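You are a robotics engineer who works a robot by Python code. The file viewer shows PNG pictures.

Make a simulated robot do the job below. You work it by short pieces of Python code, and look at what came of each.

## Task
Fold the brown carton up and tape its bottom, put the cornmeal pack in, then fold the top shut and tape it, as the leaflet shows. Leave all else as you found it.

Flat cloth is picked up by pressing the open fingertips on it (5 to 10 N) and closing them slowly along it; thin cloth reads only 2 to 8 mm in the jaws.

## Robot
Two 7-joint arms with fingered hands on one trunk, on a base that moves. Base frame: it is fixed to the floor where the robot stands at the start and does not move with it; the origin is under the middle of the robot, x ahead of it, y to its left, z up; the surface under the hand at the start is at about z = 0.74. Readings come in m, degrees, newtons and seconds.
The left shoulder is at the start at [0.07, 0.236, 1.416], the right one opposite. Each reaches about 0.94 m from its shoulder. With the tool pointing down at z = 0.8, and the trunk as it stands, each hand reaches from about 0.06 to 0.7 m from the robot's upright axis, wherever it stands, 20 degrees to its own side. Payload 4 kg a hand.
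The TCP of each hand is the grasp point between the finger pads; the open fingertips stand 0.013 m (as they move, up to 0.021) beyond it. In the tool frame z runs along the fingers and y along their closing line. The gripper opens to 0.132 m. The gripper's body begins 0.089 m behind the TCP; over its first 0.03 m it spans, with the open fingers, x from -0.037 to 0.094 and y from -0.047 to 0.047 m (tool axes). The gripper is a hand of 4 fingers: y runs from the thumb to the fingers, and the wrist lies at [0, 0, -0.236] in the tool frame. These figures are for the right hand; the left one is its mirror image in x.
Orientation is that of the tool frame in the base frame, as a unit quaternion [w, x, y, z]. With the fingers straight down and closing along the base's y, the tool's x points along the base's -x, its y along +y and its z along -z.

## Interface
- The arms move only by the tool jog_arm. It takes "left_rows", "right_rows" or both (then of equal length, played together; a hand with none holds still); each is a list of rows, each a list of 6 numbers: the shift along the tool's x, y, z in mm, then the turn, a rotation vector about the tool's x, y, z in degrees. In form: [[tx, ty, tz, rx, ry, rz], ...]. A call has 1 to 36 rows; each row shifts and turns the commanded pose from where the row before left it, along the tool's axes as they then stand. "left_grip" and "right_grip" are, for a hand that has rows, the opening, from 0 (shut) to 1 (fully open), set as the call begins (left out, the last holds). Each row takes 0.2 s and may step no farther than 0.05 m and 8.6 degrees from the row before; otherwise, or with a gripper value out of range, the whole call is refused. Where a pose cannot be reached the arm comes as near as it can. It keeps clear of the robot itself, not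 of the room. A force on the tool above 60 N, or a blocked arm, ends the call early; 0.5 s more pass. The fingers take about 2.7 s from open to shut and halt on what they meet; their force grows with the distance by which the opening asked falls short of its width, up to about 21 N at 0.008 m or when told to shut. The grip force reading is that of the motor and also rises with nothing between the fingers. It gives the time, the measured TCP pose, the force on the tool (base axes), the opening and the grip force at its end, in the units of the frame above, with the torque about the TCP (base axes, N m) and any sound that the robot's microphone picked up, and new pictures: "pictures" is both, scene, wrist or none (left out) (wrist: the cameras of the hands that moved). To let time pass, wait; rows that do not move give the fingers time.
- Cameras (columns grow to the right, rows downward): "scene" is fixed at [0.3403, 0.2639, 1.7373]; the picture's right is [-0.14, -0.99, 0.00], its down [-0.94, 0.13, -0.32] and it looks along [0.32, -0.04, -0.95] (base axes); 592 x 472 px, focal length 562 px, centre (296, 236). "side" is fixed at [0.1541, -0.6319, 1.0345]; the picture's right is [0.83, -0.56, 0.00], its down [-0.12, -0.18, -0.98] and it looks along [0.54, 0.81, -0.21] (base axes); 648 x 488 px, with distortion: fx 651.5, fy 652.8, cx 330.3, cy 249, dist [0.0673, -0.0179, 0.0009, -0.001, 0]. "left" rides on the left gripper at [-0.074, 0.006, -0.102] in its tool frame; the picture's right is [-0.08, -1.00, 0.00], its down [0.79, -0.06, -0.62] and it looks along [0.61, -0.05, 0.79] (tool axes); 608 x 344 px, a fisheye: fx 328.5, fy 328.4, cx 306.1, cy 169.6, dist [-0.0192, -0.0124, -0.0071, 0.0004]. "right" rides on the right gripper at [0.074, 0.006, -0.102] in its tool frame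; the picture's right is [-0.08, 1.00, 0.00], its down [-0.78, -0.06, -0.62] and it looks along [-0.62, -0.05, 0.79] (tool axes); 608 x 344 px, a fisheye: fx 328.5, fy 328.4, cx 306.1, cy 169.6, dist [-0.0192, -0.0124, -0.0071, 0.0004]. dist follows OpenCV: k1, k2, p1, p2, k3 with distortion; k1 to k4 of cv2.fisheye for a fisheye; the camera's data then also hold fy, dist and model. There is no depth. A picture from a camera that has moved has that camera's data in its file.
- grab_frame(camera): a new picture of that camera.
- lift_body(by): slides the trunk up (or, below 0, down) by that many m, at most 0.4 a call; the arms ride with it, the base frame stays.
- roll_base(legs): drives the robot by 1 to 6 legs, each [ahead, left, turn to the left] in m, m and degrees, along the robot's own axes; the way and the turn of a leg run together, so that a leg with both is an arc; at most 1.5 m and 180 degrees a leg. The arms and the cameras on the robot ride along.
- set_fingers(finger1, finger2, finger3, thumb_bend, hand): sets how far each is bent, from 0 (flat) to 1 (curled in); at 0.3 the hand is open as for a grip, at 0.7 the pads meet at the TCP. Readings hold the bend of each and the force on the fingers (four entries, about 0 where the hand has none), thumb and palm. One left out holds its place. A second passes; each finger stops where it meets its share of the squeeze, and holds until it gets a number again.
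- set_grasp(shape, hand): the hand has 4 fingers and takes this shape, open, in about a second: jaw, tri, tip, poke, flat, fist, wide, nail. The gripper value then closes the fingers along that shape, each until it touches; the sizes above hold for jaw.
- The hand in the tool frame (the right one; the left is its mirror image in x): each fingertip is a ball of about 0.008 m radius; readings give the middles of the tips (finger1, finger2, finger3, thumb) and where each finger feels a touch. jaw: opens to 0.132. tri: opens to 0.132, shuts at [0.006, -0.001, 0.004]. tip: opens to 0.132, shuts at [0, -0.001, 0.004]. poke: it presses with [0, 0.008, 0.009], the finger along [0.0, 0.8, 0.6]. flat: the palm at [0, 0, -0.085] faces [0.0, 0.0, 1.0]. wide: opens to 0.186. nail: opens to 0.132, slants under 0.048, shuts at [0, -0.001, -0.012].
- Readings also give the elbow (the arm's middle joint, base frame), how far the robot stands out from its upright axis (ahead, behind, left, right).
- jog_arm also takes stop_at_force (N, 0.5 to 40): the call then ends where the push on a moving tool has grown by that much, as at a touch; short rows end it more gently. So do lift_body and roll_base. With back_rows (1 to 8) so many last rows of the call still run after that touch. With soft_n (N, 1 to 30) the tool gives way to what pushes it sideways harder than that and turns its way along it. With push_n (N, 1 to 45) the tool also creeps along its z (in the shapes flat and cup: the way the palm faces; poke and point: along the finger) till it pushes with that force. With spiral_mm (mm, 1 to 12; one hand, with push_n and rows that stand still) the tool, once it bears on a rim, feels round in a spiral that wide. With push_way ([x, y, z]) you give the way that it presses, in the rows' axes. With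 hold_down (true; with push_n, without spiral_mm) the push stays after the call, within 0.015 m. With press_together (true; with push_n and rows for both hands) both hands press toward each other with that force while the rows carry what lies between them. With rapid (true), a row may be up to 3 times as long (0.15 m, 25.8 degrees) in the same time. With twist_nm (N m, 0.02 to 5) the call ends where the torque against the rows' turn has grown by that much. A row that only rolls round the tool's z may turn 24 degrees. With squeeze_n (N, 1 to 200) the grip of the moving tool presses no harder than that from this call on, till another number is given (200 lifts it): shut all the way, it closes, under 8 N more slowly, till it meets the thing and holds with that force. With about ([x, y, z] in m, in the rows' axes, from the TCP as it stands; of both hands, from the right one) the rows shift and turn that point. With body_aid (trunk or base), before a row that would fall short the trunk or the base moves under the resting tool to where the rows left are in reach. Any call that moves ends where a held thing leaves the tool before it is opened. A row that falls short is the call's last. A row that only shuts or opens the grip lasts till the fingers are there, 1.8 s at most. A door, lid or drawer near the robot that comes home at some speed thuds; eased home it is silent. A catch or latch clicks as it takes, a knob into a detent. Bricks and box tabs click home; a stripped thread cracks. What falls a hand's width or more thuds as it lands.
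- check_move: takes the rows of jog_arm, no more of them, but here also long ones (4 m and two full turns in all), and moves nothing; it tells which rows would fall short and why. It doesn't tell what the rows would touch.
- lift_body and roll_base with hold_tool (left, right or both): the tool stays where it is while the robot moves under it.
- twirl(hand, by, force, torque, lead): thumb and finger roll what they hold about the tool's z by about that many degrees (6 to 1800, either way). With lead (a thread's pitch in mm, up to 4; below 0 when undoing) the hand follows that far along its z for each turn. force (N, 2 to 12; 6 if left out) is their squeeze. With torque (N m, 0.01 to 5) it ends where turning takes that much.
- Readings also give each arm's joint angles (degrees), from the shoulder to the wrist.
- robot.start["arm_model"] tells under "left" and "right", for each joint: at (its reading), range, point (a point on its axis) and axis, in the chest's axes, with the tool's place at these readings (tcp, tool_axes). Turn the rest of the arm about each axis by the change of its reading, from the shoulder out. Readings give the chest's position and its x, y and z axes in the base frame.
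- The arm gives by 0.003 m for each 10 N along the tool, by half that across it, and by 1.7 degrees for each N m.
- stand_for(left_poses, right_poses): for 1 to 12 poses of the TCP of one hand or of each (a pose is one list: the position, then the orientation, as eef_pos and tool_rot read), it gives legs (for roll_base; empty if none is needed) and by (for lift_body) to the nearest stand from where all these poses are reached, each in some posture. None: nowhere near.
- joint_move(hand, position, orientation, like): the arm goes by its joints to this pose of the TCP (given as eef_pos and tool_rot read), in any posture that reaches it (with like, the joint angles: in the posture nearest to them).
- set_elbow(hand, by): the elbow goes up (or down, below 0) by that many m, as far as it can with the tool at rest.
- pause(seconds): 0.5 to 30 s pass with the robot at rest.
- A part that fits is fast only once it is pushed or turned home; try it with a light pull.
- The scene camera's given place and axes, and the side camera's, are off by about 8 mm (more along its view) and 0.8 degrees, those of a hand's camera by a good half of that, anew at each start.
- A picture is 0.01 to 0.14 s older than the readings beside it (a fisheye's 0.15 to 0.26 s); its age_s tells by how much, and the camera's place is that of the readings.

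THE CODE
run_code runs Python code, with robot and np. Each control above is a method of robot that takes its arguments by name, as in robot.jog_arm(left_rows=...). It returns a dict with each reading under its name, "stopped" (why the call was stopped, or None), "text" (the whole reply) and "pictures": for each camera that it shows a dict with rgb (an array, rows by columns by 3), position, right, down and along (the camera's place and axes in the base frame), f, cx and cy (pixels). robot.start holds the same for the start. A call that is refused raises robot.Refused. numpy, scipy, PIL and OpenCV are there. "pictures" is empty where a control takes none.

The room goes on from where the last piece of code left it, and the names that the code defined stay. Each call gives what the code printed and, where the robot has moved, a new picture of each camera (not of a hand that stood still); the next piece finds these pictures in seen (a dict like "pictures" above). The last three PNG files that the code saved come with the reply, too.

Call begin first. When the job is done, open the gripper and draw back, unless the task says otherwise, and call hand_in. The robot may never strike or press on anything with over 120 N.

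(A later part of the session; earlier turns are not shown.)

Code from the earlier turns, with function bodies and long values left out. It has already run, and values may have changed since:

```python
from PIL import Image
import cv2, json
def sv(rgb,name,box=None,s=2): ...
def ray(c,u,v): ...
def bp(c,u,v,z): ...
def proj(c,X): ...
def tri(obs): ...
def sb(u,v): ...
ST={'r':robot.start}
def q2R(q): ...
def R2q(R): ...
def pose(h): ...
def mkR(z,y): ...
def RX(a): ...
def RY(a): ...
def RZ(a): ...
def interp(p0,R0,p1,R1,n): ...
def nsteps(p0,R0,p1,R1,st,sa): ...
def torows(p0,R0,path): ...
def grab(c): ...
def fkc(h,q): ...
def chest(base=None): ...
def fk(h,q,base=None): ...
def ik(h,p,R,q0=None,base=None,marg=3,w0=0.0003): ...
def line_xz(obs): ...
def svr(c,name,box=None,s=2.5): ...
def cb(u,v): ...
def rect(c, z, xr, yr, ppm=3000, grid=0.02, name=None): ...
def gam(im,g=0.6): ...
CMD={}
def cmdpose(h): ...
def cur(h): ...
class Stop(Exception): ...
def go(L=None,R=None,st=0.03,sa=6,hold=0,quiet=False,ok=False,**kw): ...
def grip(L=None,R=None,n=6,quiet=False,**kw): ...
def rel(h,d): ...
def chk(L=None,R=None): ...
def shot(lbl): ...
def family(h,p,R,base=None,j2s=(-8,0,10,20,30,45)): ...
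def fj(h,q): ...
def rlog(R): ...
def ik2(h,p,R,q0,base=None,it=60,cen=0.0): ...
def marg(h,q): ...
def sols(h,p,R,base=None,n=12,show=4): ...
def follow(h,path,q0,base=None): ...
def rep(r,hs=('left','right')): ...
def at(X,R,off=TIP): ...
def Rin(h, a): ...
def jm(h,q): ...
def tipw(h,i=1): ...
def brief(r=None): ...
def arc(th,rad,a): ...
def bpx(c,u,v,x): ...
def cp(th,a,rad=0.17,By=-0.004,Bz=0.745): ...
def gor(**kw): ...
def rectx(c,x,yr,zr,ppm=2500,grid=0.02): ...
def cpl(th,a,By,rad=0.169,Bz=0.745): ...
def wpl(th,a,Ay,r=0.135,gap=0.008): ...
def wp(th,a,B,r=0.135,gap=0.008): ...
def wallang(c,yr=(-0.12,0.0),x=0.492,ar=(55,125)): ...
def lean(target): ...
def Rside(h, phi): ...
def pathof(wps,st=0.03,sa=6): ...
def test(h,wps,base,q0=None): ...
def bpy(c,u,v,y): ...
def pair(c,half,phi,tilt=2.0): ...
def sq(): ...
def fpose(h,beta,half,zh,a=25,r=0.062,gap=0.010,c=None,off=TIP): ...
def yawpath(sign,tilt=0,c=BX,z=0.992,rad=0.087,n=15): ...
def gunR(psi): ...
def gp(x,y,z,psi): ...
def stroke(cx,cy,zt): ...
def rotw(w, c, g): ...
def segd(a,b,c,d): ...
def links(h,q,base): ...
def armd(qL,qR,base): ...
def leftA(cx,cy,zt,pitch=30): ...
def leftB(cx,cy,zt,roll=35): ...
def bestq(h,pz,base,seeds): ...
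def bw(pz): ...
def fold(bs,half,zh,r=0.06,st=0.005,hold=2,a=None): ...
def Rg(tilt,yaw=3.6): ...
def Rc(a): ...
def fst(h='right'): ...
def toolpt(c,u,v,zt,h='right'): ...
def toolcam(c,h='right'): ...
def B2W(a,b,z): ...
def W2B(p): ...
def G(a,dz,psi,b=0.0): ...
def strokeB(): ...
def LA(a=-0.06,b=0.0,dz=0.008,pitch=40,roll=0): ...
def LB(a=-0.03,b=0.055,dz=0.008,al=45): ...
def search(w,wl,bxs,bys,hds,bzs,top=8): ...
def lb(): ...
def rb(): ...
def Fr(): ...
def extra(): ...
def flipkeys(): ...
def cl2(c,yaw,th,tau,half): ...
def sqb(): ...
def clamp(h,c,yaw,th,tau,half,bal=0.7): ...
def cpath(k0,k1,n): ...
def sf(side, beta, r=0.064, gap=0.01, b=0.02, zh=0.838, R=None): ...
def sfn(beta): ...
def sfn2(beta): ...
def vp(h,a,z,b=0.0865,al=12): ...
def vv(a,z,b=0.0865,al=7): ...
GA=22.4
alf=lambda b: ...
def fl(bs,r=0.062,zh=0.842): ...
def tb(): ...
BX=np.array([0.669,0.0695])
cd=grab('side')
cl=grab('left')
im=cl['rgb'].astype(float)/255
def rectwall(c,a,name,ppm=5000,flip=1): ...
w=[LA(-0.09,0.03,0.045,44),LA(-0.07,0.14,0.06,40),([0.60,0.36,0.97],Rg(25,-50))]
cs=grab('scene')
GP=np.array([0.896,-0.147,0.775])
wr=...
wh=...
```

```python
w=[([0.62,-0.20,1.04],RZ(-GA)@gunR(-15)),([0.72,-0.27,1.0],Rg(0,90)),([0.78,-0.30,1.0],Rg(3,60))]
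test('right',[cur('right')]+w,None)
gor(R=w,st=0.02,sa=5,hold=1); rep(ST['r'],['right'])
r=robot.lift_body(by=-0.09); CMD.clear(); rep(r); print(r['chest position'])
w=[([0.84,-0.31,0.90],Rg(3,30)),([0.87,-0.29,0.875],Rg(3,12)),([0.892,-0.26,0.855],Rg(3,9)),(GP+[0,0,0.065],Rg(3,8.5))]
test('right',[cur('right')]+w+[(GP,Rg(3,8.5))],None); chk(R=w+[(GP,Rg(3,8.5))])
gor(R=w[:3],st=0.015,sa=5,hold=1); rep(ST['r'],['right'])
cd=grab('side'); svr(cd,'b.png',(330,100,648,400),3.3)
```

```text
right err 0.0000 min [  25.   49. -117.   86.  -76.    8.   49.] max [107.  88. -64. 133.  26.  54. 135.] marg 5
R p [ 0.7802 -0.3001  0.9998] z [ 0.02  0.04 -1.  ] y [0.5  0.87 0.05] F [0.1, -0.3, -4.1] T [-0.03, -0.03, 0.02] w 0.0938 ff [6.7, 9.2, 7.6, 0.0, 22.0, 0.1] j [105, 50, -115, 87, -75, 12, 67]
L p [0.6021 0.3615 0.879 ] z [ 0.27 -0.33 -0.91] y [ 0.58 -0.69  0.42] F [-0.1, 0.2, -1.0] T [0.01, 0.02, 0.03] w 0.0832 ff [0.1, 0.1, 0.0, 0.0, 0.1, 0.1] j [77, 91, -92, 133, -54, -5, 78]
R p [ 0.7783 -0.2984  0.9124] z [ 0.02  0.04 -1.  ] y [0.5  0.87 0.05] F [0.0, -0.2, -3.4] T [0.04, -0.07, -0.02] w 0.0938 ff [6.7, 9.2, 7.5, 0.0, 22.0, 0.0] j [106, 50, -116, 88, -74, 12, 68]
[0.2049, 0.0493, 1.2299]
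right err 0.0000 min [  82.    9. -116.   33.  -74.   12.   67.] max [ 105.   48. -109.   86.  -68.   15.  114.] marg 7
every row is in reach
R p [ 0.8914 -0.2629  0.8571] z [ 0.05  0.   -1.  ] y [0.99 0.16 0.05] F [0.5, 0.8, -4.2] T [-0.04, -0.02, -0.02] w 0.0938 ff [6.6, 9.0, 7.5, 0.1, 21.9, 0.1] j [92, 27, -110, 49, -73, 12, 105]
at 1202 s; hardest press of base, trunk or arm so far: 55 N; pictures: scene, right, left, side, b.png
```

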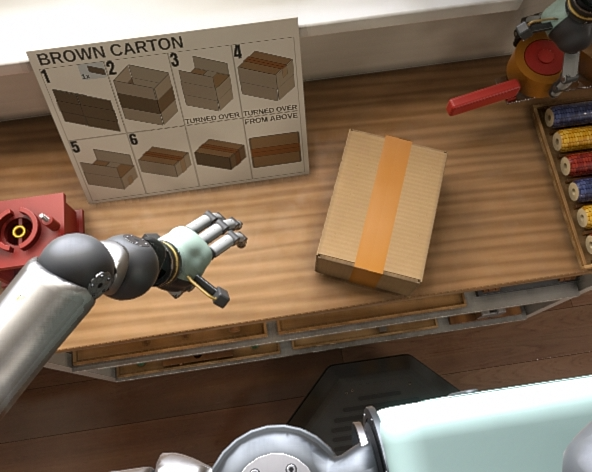

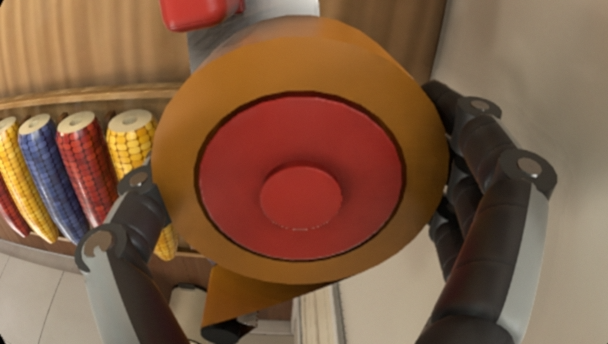

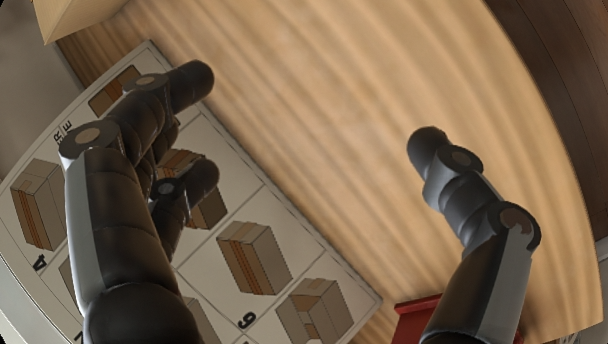

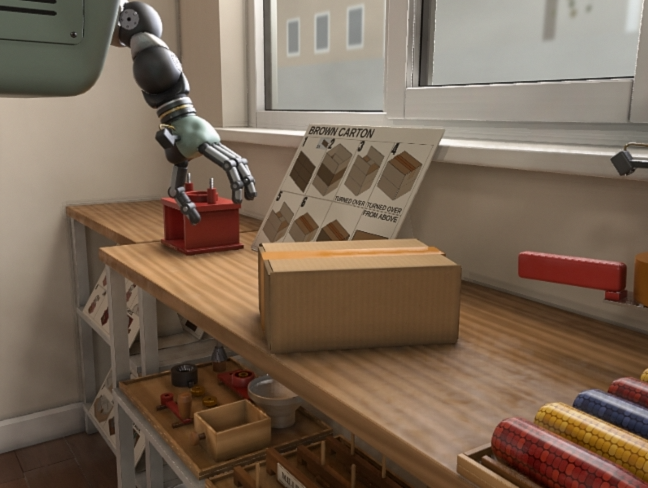

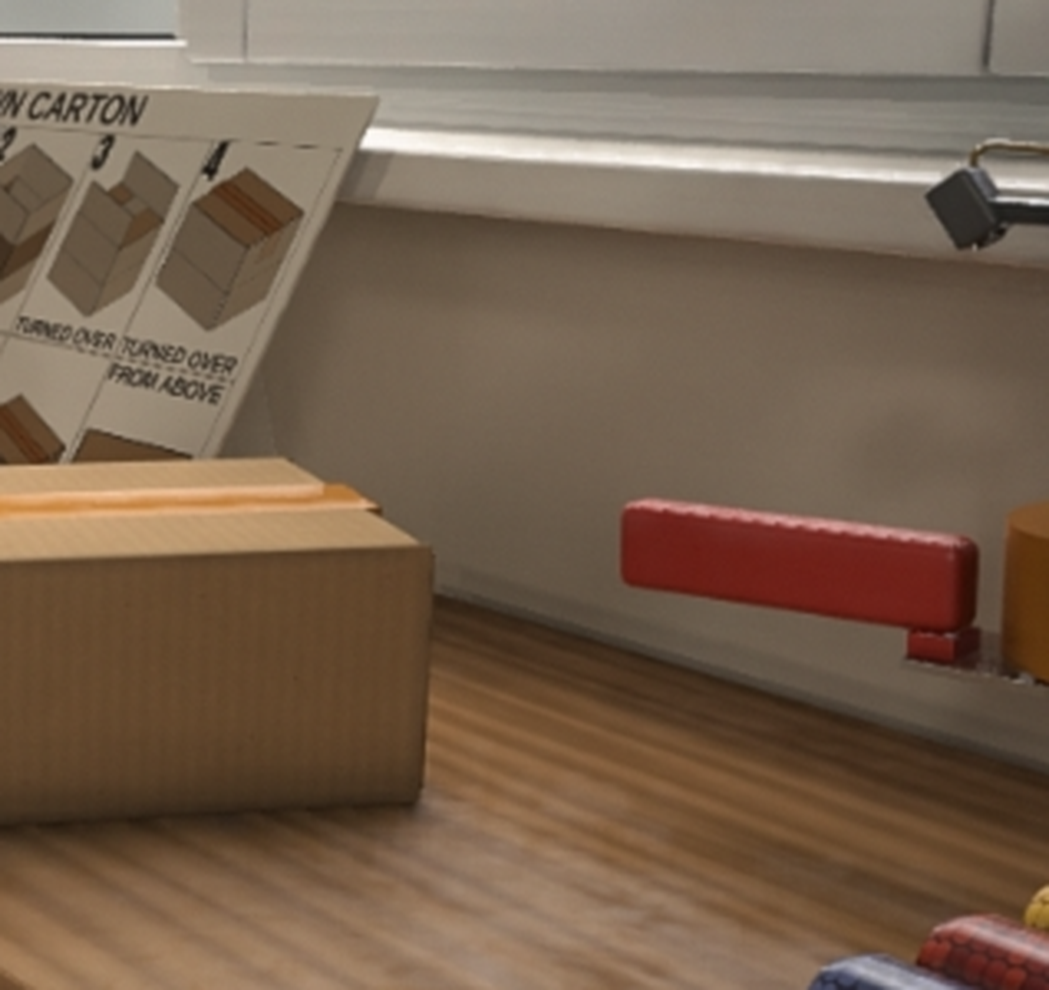

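```python
r=go(R=[([0.889,-0.25,0.838],Rg(3,8)),([0.889,-0.147,0.835],Rg(3,8)),([0.894,-0.145,0.79],Rg(2.5,8))],st=0.005,hold=0,stop_at_force=4,ok=True)
if not r['stopped']:
    r=go(R=([0.895,-0.145,0.768],Rg(1.5,8)),st=0.002,stop_at_force=4,ok=True)
r=robot.pause(seconds=0.5); rep(r,['right'])
cd=grab('side'); svr(cd,'b.png',(380,100,648,400),3.3)
```

```text
R p [ 0.8953 -0.1451  0.7913] z [ 0.04  0.   -1.  ] y [0.99 0.14 0.04] F [0.4, 0.7, -4.7] T [-0.03, -0.02, 0.0] w 0.0937 ff [6.7, 9.4, 7.1, 0.1, 21.7, 0.0] j [85, 12, -111, 40, -69, 12, 114]
R p [ 0.8956 -0.1438  0.7765] z [ 0.03  0.01 -1.  ] y [0.99 0.14 0.03] F [-0.3, -0.1, -2.0] T [0.14, -0.05, 0.0] w 0.0937 ff [6.7, 9.4, 7.1, 0.0, 21.7, 0.0] j [83, 10, -112, 35, -68, 14, 112]
  > stopped in row 11 (right hand): the force on the tool changed by as much as was asked; the commanded pose now lies on the row's line, as far along as the tool got
R p [ 0.8952 -0.1446  0.776 ] z [ 0.03  0.01 -1.  ] y [0.99 0.14 0.03] F [0.2, 0.8, -0.9] T [0.19, -0.05, -0.04] w 0.0937 ff [6.8, 9.5, 7.0, 0.0, 21.5, 0.0] j [83, 10, -112, 36, -68, 14, 112]
at 1214 s; hardest press of base, trunk or arm so far: 55 N; pictures: scene, right, side, b.png
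```

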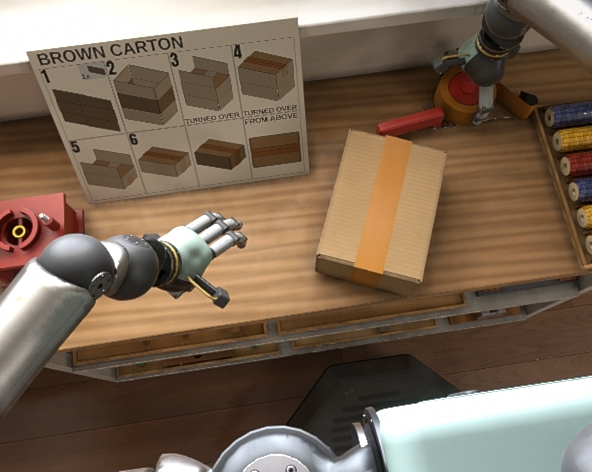

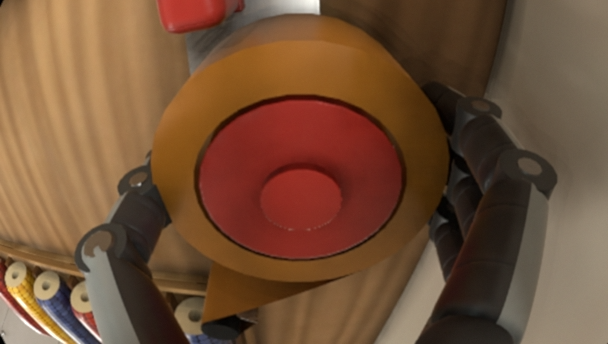

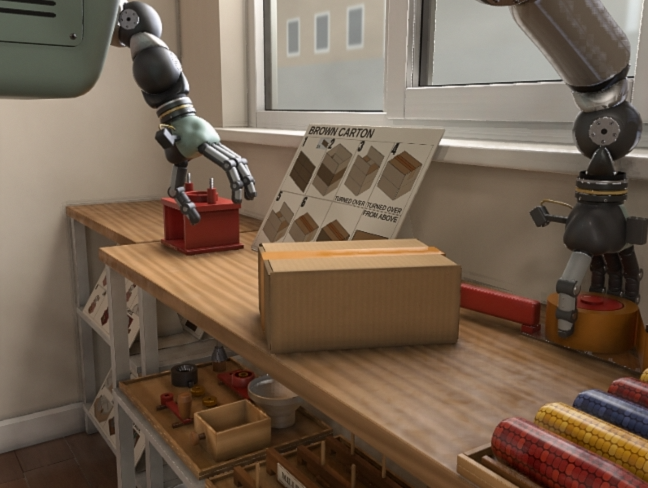

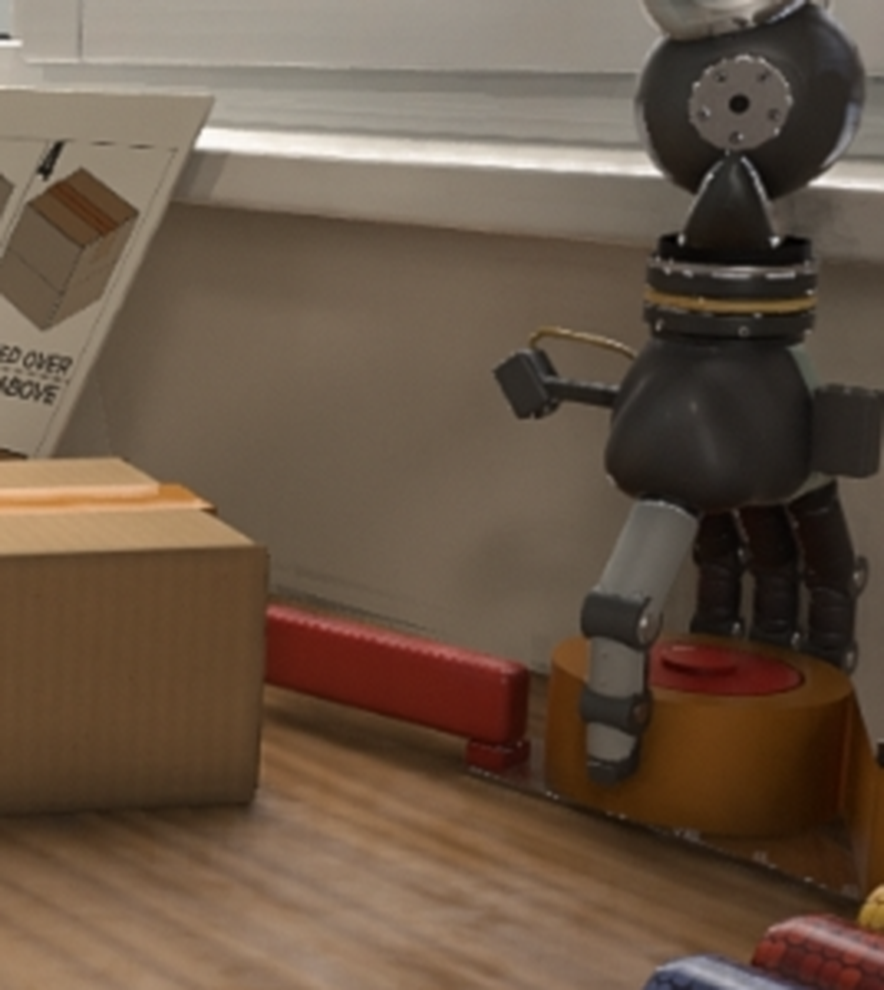

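```python
gor(R=([0.8952,-0.1446,0.775],Rg(1.2,8)),st=0.002,hold=1)
r=grip(R=0.92,n=8,quiet=True); fst('right')
go(R=[([0.895,-0.1446,0.80],Rg(3,8)),([0.894,-0.1446,0.83],Rg(7,8))],st=0.005,stop_at_force=3,quiet=True)
gor(R=[([0.865,-0.12,0.84],Rg(8,8))],st=0.012)
r=grip(R=0.42,n=6,quiet=True)
gor(R=[([0.853,-0.055,0.835],Rg(8,8))],st=0.015,hold=2); rep(ST['r'],['right'])
cr=grab('right'); rect(cr,0.785,(0.76,0.98),(-0.30,0.0),3300,0.02,'a.png')
cs=grab('scene'); rect(cs,0.785,(0.76,1.0),(-0.32,0.1),2500,0.02,'b.png')
```

```text
bend [0.33, 0.33, 0.33, 0.34] ff [0.1, 0.1, 0.1, 0.0, 0.0, 0.0] F [-0.1, -0.1, -0.3] T [0.02, 0.01, -0.03] touch None tips [[0.023, 0.069, 0.005], [0.0, 0.068, 0.004], [-0.023, 0.069, 0.006], [-0.0, -0.07, 0.003]]
R p [ 0.8542 -0.0555  0.8359] z [ 0.13  0.02 -0.99] y [0.98 0.14 0.14] F [0.2, 0.1, 1.2] T [0.0, -0.01, -0.03] w 0.0556 ff [0.1, 0.0, 0.1, 0.0, 0.1, 0.0] j [87, 17, -102, 68, -71, -3, 133]
at 1227 s; hardest press of base, trunk or arm so far: 55 N; pictures: scene, right, side, a.png, b.png
```

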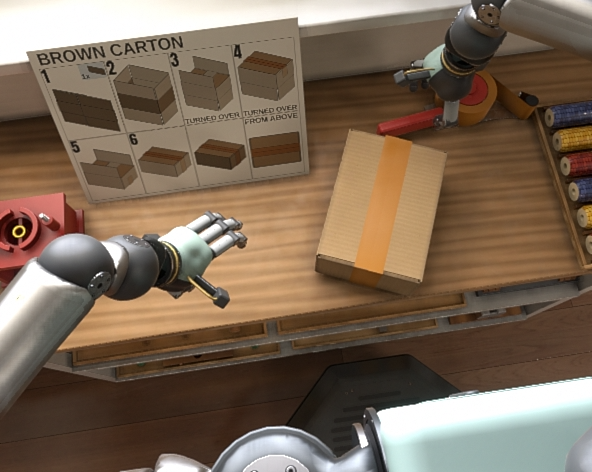

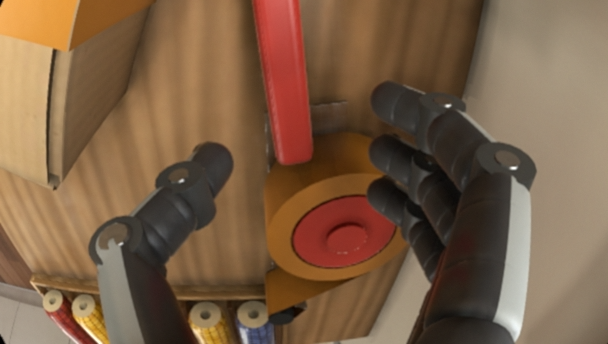

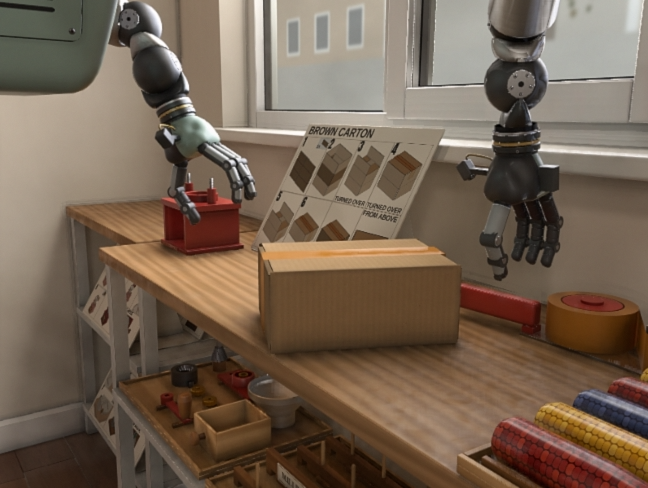

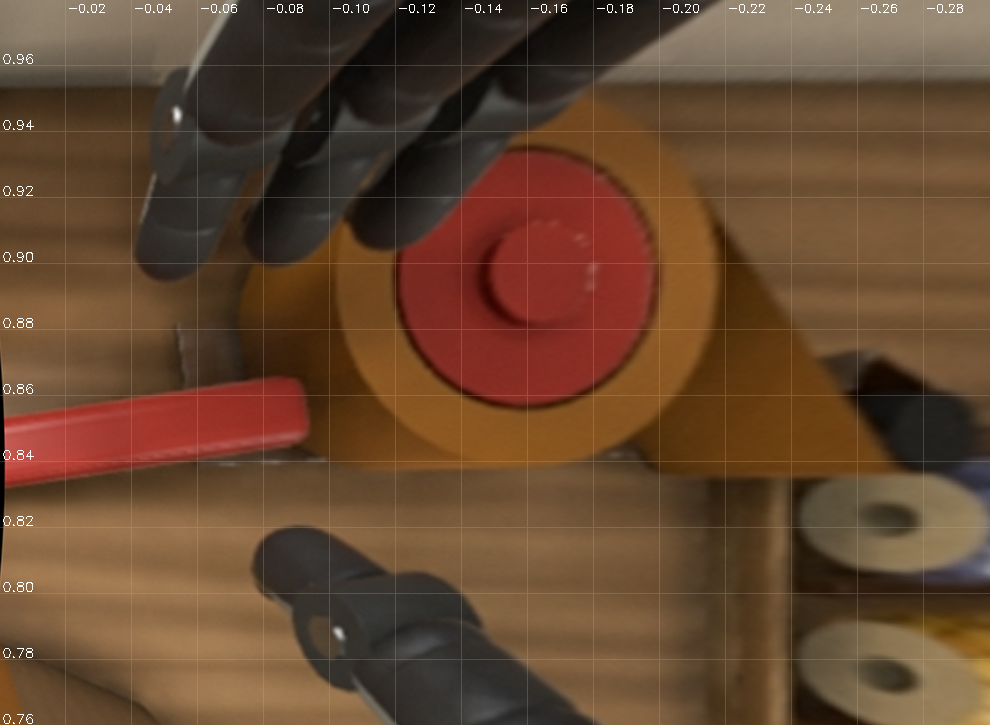

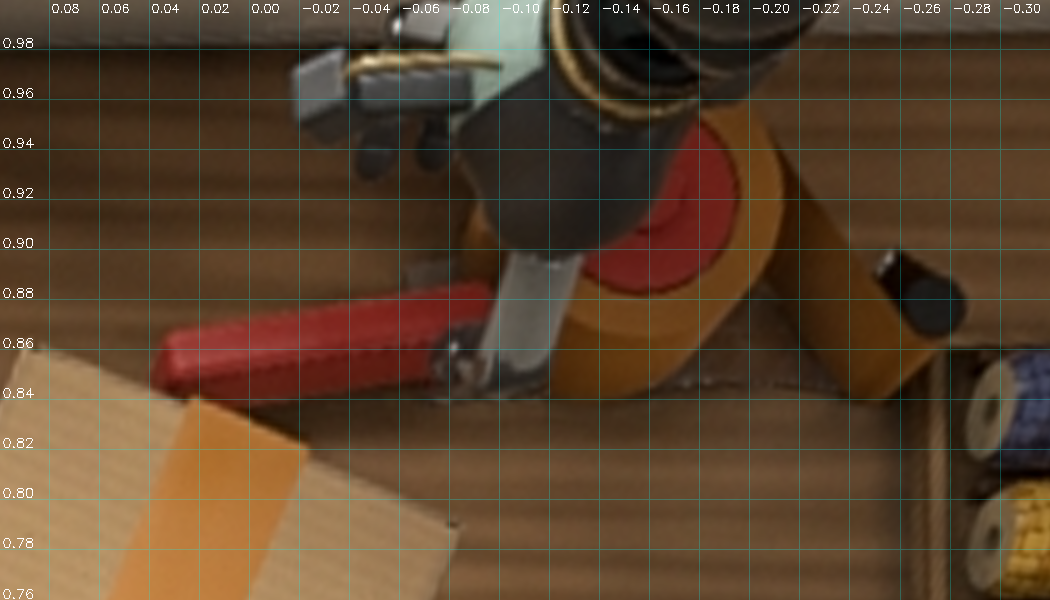

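```python
HP=np.array([0.8505,-0.052,0.768])
go(R=[(HP+[0,0,0.04],Rg(8,8.3)),(HP,Rg(8,8.3))],st=0.006,stop_at_force=3,hold=1,quiet=True)
r=grip(R=0.0,n=10,quiet=True,squeeze_n=200); fst('right'); print(r['right_grip_width'])
def rr():
    r=ST['r']; print(pose('right')[0],'F',r['right_ft_force'],'T',r['right_torque'],'w',r['right_grip_width'],r['stopped'])
for p,yw in (([0.870,-0.052,0.768],7.5),([0.891,-0.055,0.768],7.0),([0.892,-0.09,0.768],7.0)):
    gor(R=(p,Rg(8,yw)),st=0.004,hold=1); rr()
    if np.linalg.norm(ST['r']['right_ft_force'])>9: raise Stop()
cs=grab('scene'); rect(cs,0.77,(0.78,1.04),(-0.40,0.06),2400,0.02,'b.png')
```

```text
bend [0.65, 0.65, 0.64, 0.65] ff [6.1, 6.2, 6.4, 0.0, 18.6, 0.1] F [0.7, 0.2, 0.5] T [-0.02, -0.03, -0.03] touch [[0.0226, 0.0108, 0.0038], [-0.0002, 0.0122, 0.0037], [-0.0234, 0.012, 0.0037], [-0.0006, -0.0109, 0.004]] tips [[0.023, 0.018, 0.005], [0.001, 0.017, 0.005], [-0.023, 0.018, 0.005], [-0.0, -0.017, 0.003]]
0.0188
[ 0.8698 -0.0518  0.7672] F [0.7, -0.3, -0.6] T [0.01, 0.01, -0.05] w 0.019 None
[ 0.889  -0.0546  0.769 ] F [0.6, -0.2, -1.4] T [0.01, 0.02, -0.05] w 0.019 None
[ 0.8903 -0.0915  0.7705] F [0.3, 0.1, -1.7] T [-0.02, 0.08, 0.0] w 0.019 None
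at 1240 s; hardest press of base, trunk or arm so far: 55 N; pictures: scene, right, side, b.png
```

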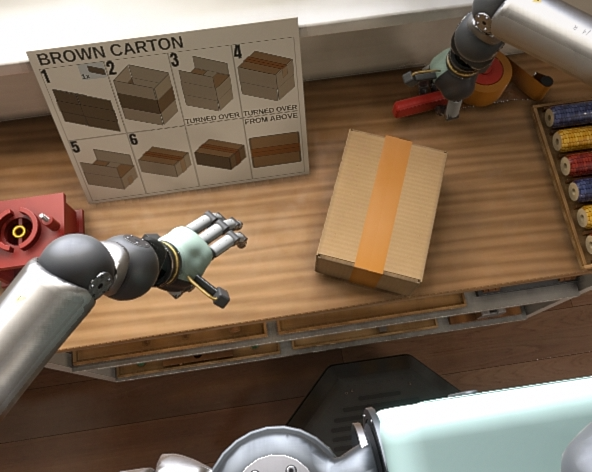

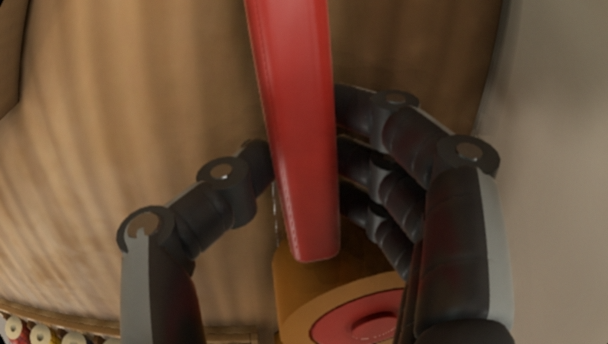

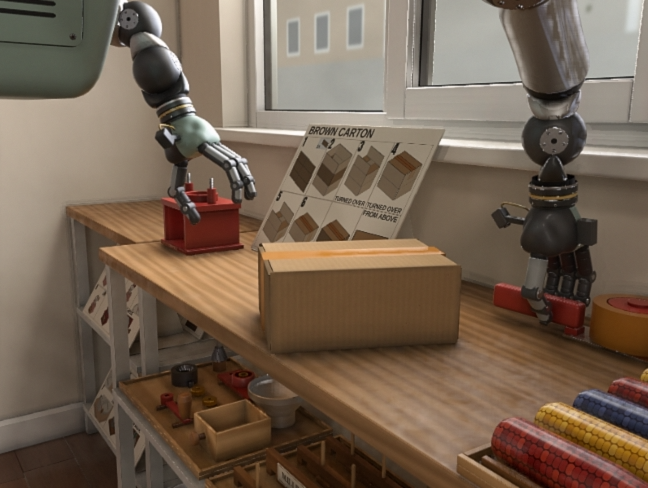

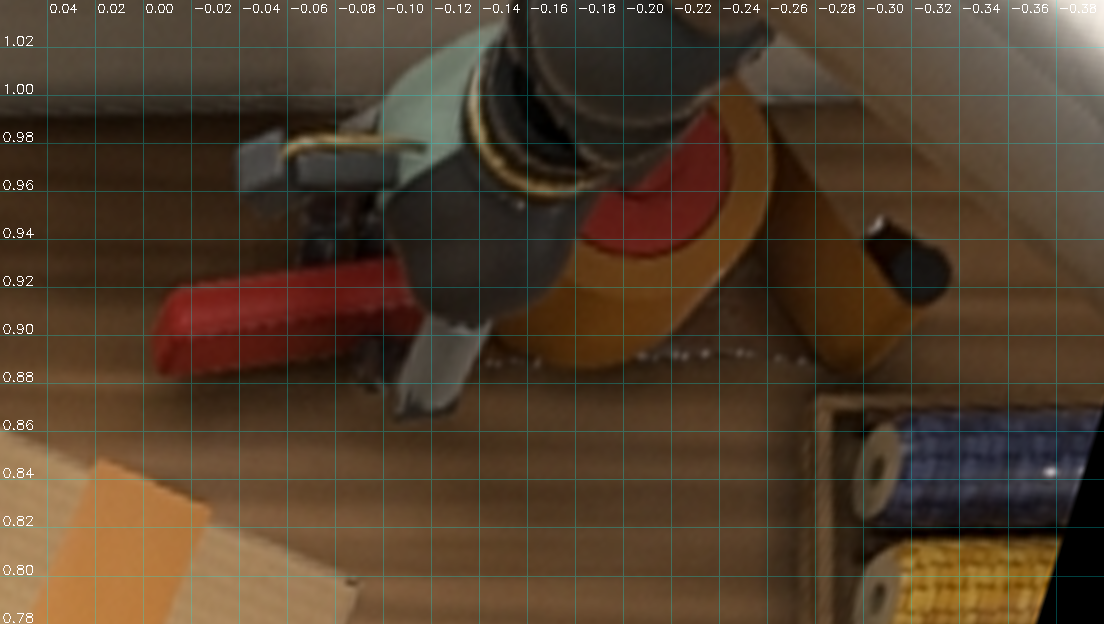

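```python
for p,yw in (([0.893,-0.14,0.7665],6.8),([0.8935,-0.19,0.7665],6.4),([0.8945,-0.238,0.7665],5.8)):
    gor(R=(p,Rg(8,yw)),st=0.005,hold=1); rr(); extra()
    if np.linalg.norm(ST['r']['right_ft_force'])>8: raise Stop()
r=grip(R=0.3,n=7,quiet=True); fst('right')
go(R=[([0.893,-0.238,0.80],Rg(8,5.8)),([0.89,-0.238,0.84],Rg(8,5.8))],st=0.006,stop_at_force=3,quiet=True)
gor(R=[([0.87,-0.25,0.93],Rg(12,5))],st=0.015,hold=2); rr()
cr=grab('right'); rect(cr,0.795,(0.80,1.02),(-0.50,-0.18),3200,0.02,'a.png')
gor(R=[([0.70,-0.22,0.95],Rg(12,30))],st=0.02,hold=2)
cs=grab('scene'); svr(cs,'b.png',(400,20,592,180),5)
```

```text
[ 0.8912 -0.1401  0.7681] F [0.4, 0.5, -2.0] T [0.0, 0.06, 0.05] w 0.019 None
[ 0.8911 -0.19    0.7682] F [-0.5, 1.2, -2.3] T [0.03, 0.04, 0.03] w 0.0194 None
[ 0.8937 -0.2396  0.7655] F [-0.8, 0.1, -1.6] T [-0.01, 0.07, 0.03] w 0.0194 None
bend [0.58, 0.58, 0.58, 0.58] ff [0.0, 0.1, 0.1, 0.0, 0.0, 0.0] F [0.2, 0.2, 0.3] T [0.01, -0.01, 0.0] touch None tips [[0.023, 0.027, 0.005], [-0.0, 0.029, 0.005], [-0.024, 0.028, 0.005], [0.0, -0.03, 0.003]]
[ 0.869  -0.2499  0.9319] F [-0.3, -0.6, 0.8] T [0.0, 0.01, 0.01] w 0.0396 None
at 1260 s; hardest press of base, trunk or arm so far: 55 N; pictures: scene, right, side, a.png, b.png
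```

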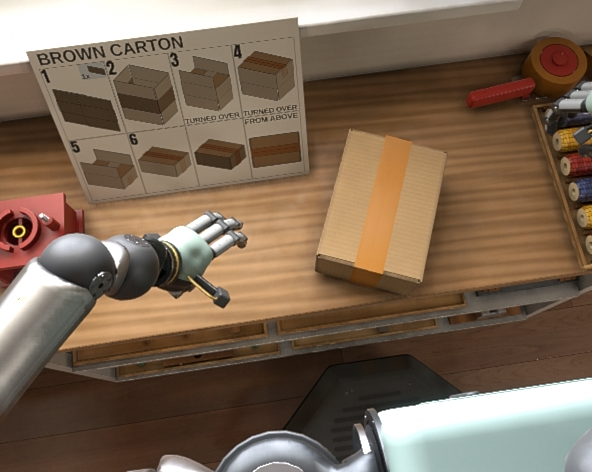

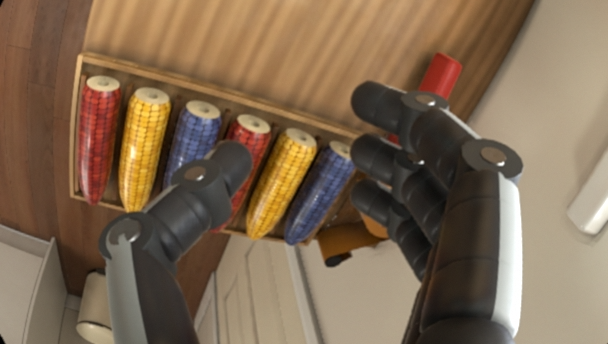

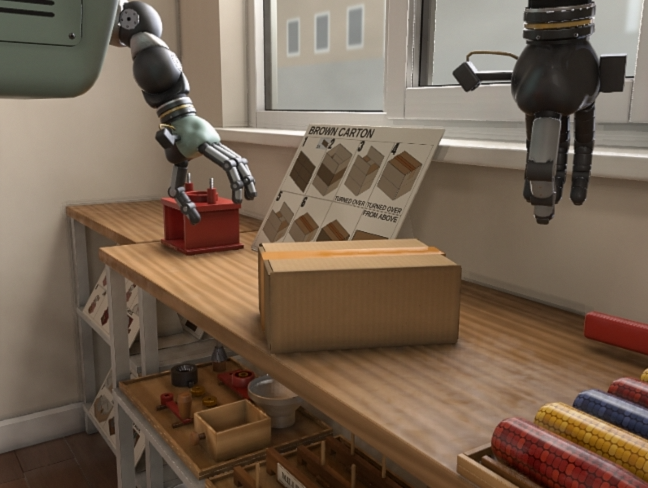

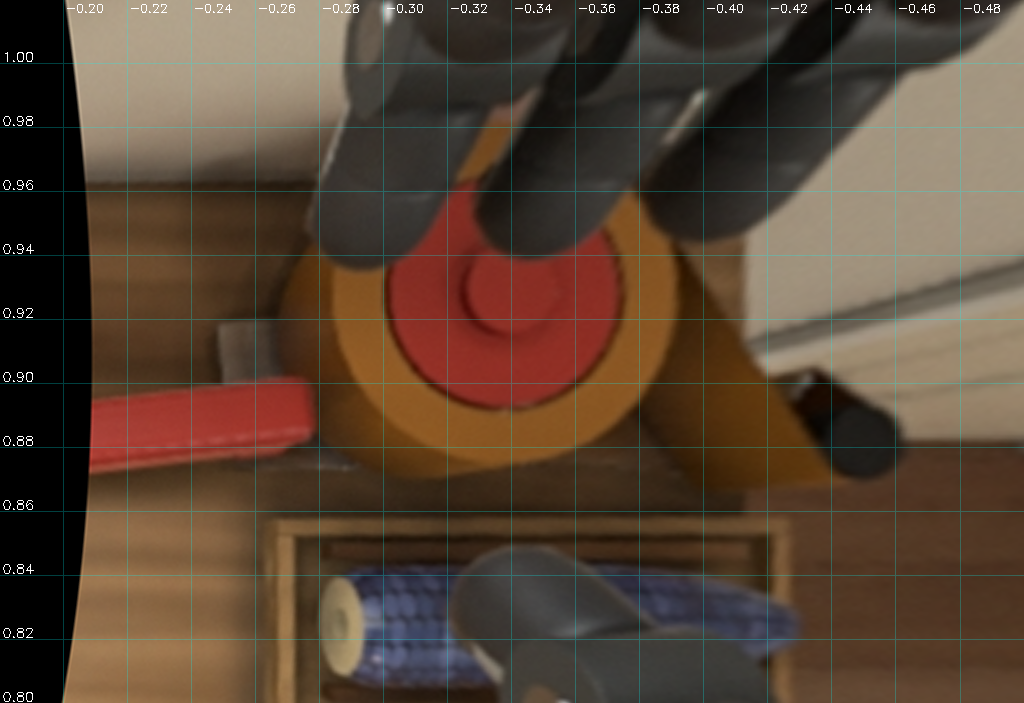

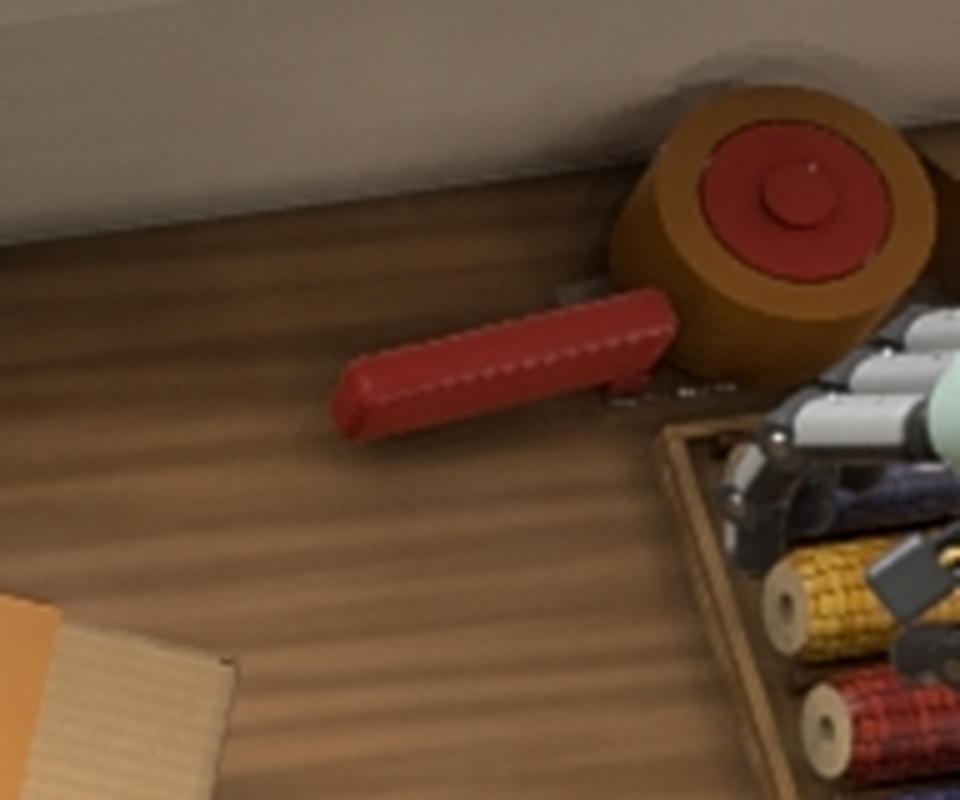

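```python
w=[([0.82,-0.12,0.91],Rg(10,10)),([0.868,-0.03,0.86],Rg(8,5)),([0.872,-0.005,0.85],Rg(8,5))]
test('right',[cur('right')]+w,None); chk(R=w)
gor(R=w,st=0.015,sa=5,hold=2); rep(ST['r'],['right'])
cr=grab('right'); rectwall(cr,0.1215,'a.png',flip=-1); svr(cr,'b.png',(0,0,304,200),4)
gor(R=[w[1],w[0],([0.66,-0.22,0.97],Rg(15,40))],st=0.02,sa=5,hold=1)
```

```text
right err 0.0000 min [  90.    6. -109.   55.  -73.    1.  119.] max [ 109.   59. -106.  119.  -70.    3.  139.] marg 8
every row is in reach
R p [ 0.8704 -0.0032  0.8535] z [ 0.14  0.01 -0.99] y [0.99 0.09 0.14] F [0.5, -0.3, 0.8] T [0.01, 0.02, 0.02] w 0.0396 ff [0.0, 0.1, 0.0, 0.0, 0.1, 0.0] j [93, 6, -110, 60, -69, 6, 140]
at 1269 s; hardest press of base, trunk or arm so far: 55 N; pictures: scene, right, side, a.png, b.png
```

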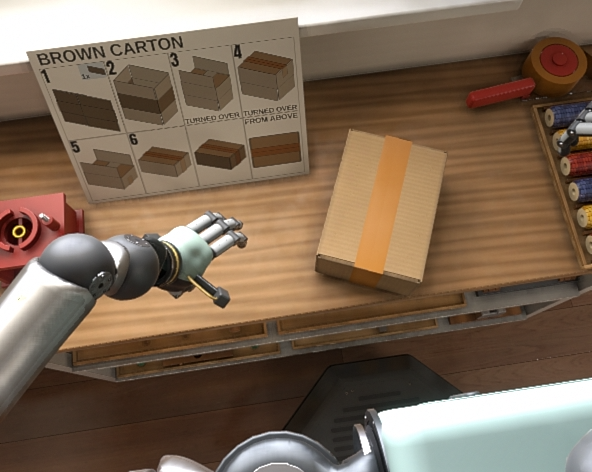

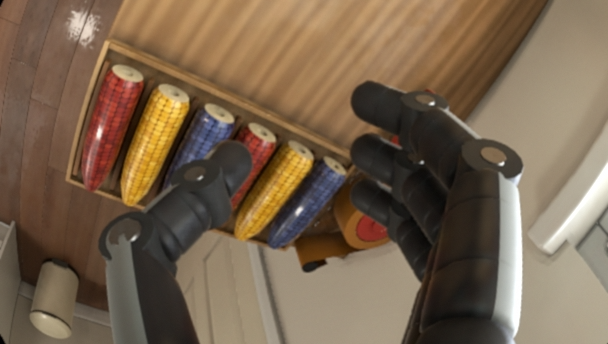

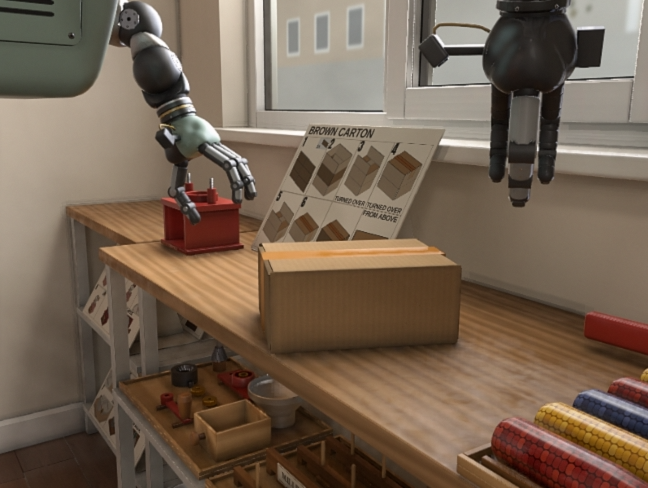

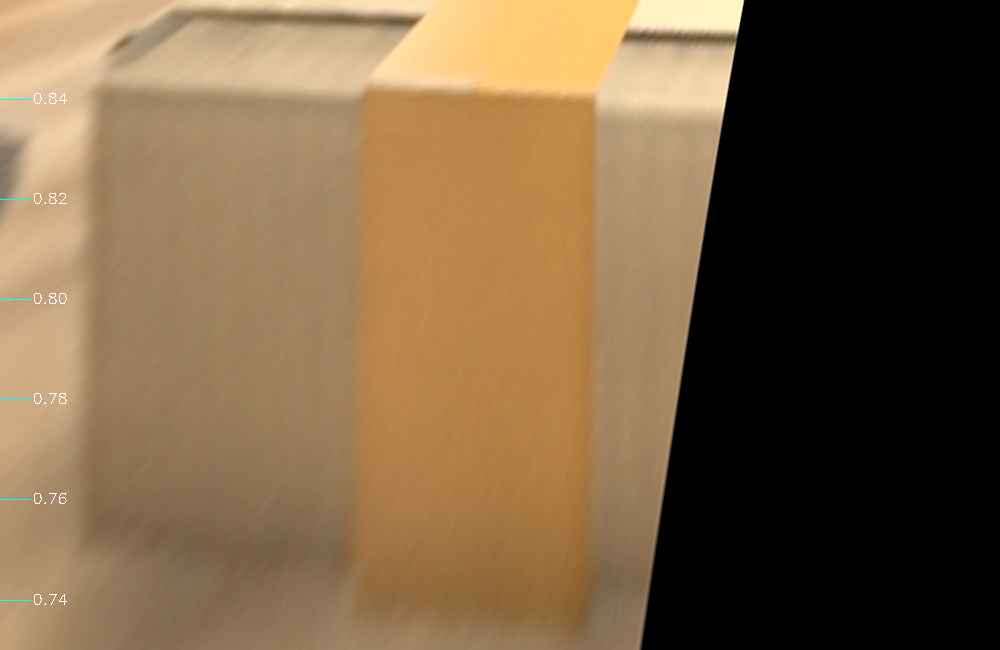

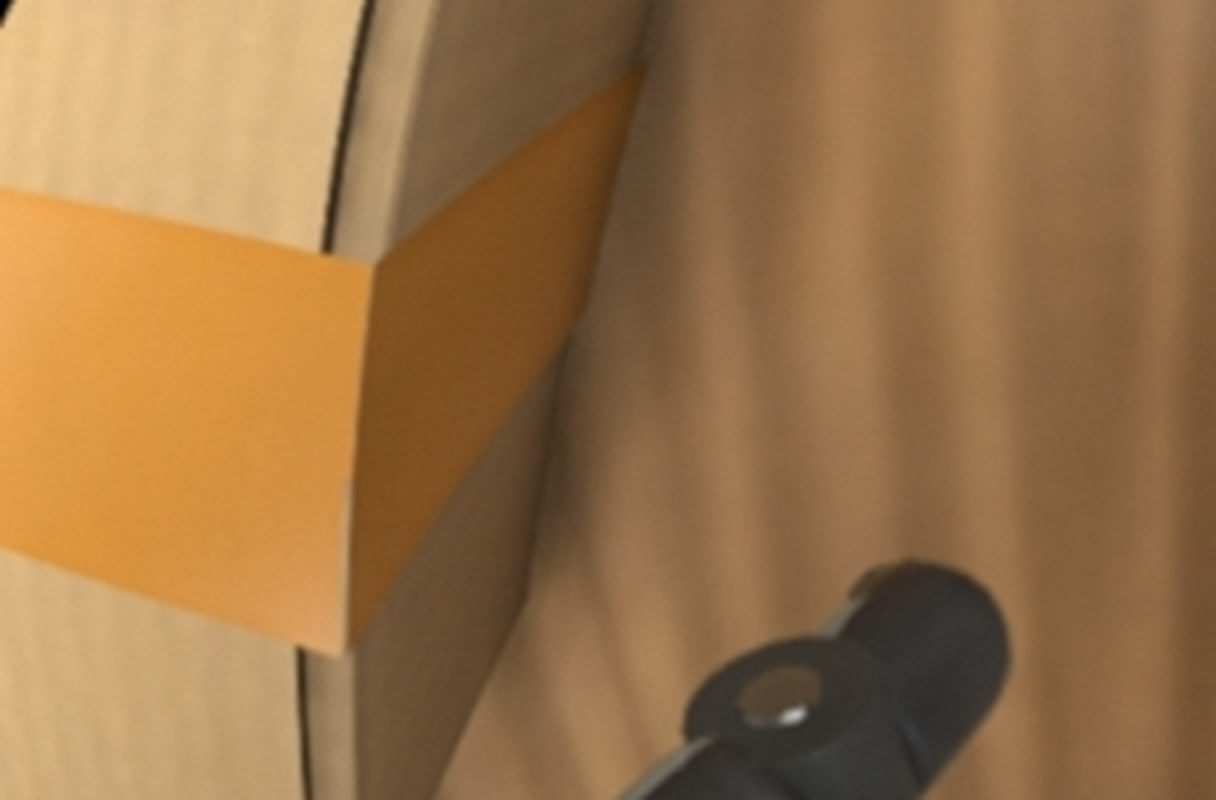

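```python
c1_=grab('right'); 
P1=bp(c1_,(82,25),0.0) if bp.__code__.co_argcount==3 else bp(c1_,82,25,0.0); print('patch on floor at',P1)
gor(R=([0.58,-0.30,1.0],Rg(5,40)),st=0.02,hold=2)
c2_=grab('right'); print(proj(c2_,np.array([P1])))
svr(c2_,'a.png',None,2)
grip(L=1.0,R=1.0,n=8,quiet=True)
r=robot.lift_body(by=0.17); CMD.clear(); ST['r']=r
r=robot.roll_base(legs=[[-0.2,0,0]]); CMD.clear(); rep(r)
cs=grab('scene'); cd=grab('side')
s0=robot.start['pictures']
Image.fromarray(np.hstack([s0['scene']['rgb'],cs['rgb']])).resize((1776,708),Image.LANCZOS).save('b.png')
Image.fromarray(np.hstack([s0['side']['rgb'],cd['rgb']])).resize((1814,683),Image.LANCZOS).save('c.png')
```

```text
patch on floor at [ 0.2698 -0.528   0.    ]
[[165.6812  -7.5379]]
L p [0.4026 0.3606 1.0493] z [ 0.27 -0.33 -0.9 ] y [ 0.58 -0.69  0.43] F [0.6, 0.4, -0.6] T [-0.03, -0.01, 0.0] w 0.1318 ff [0.1, 0.1, 0.0, 0.0, 0.0, 0.0] j [81, 91, -95, 133, -54, -5, 78]
R p [ 0.3784 -0.3026  1.1726] z [ 0.07  0.06 -1.  ] y [0.76 0.64 0.09] F [0.8, 0.0, 0.1] T [-0.03, -0.03, 0.04] w 0.1321 ff [0.1, 0.0, 0.0, 0.1, 0.1, 0.0] j [149, 76, -137, 135, -84, 16, 106]
at 1279 s; hardest press of base, trunk or arm so far: 55 N; pictures: scene, right, left, side, a.png, b.png, c.png
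```

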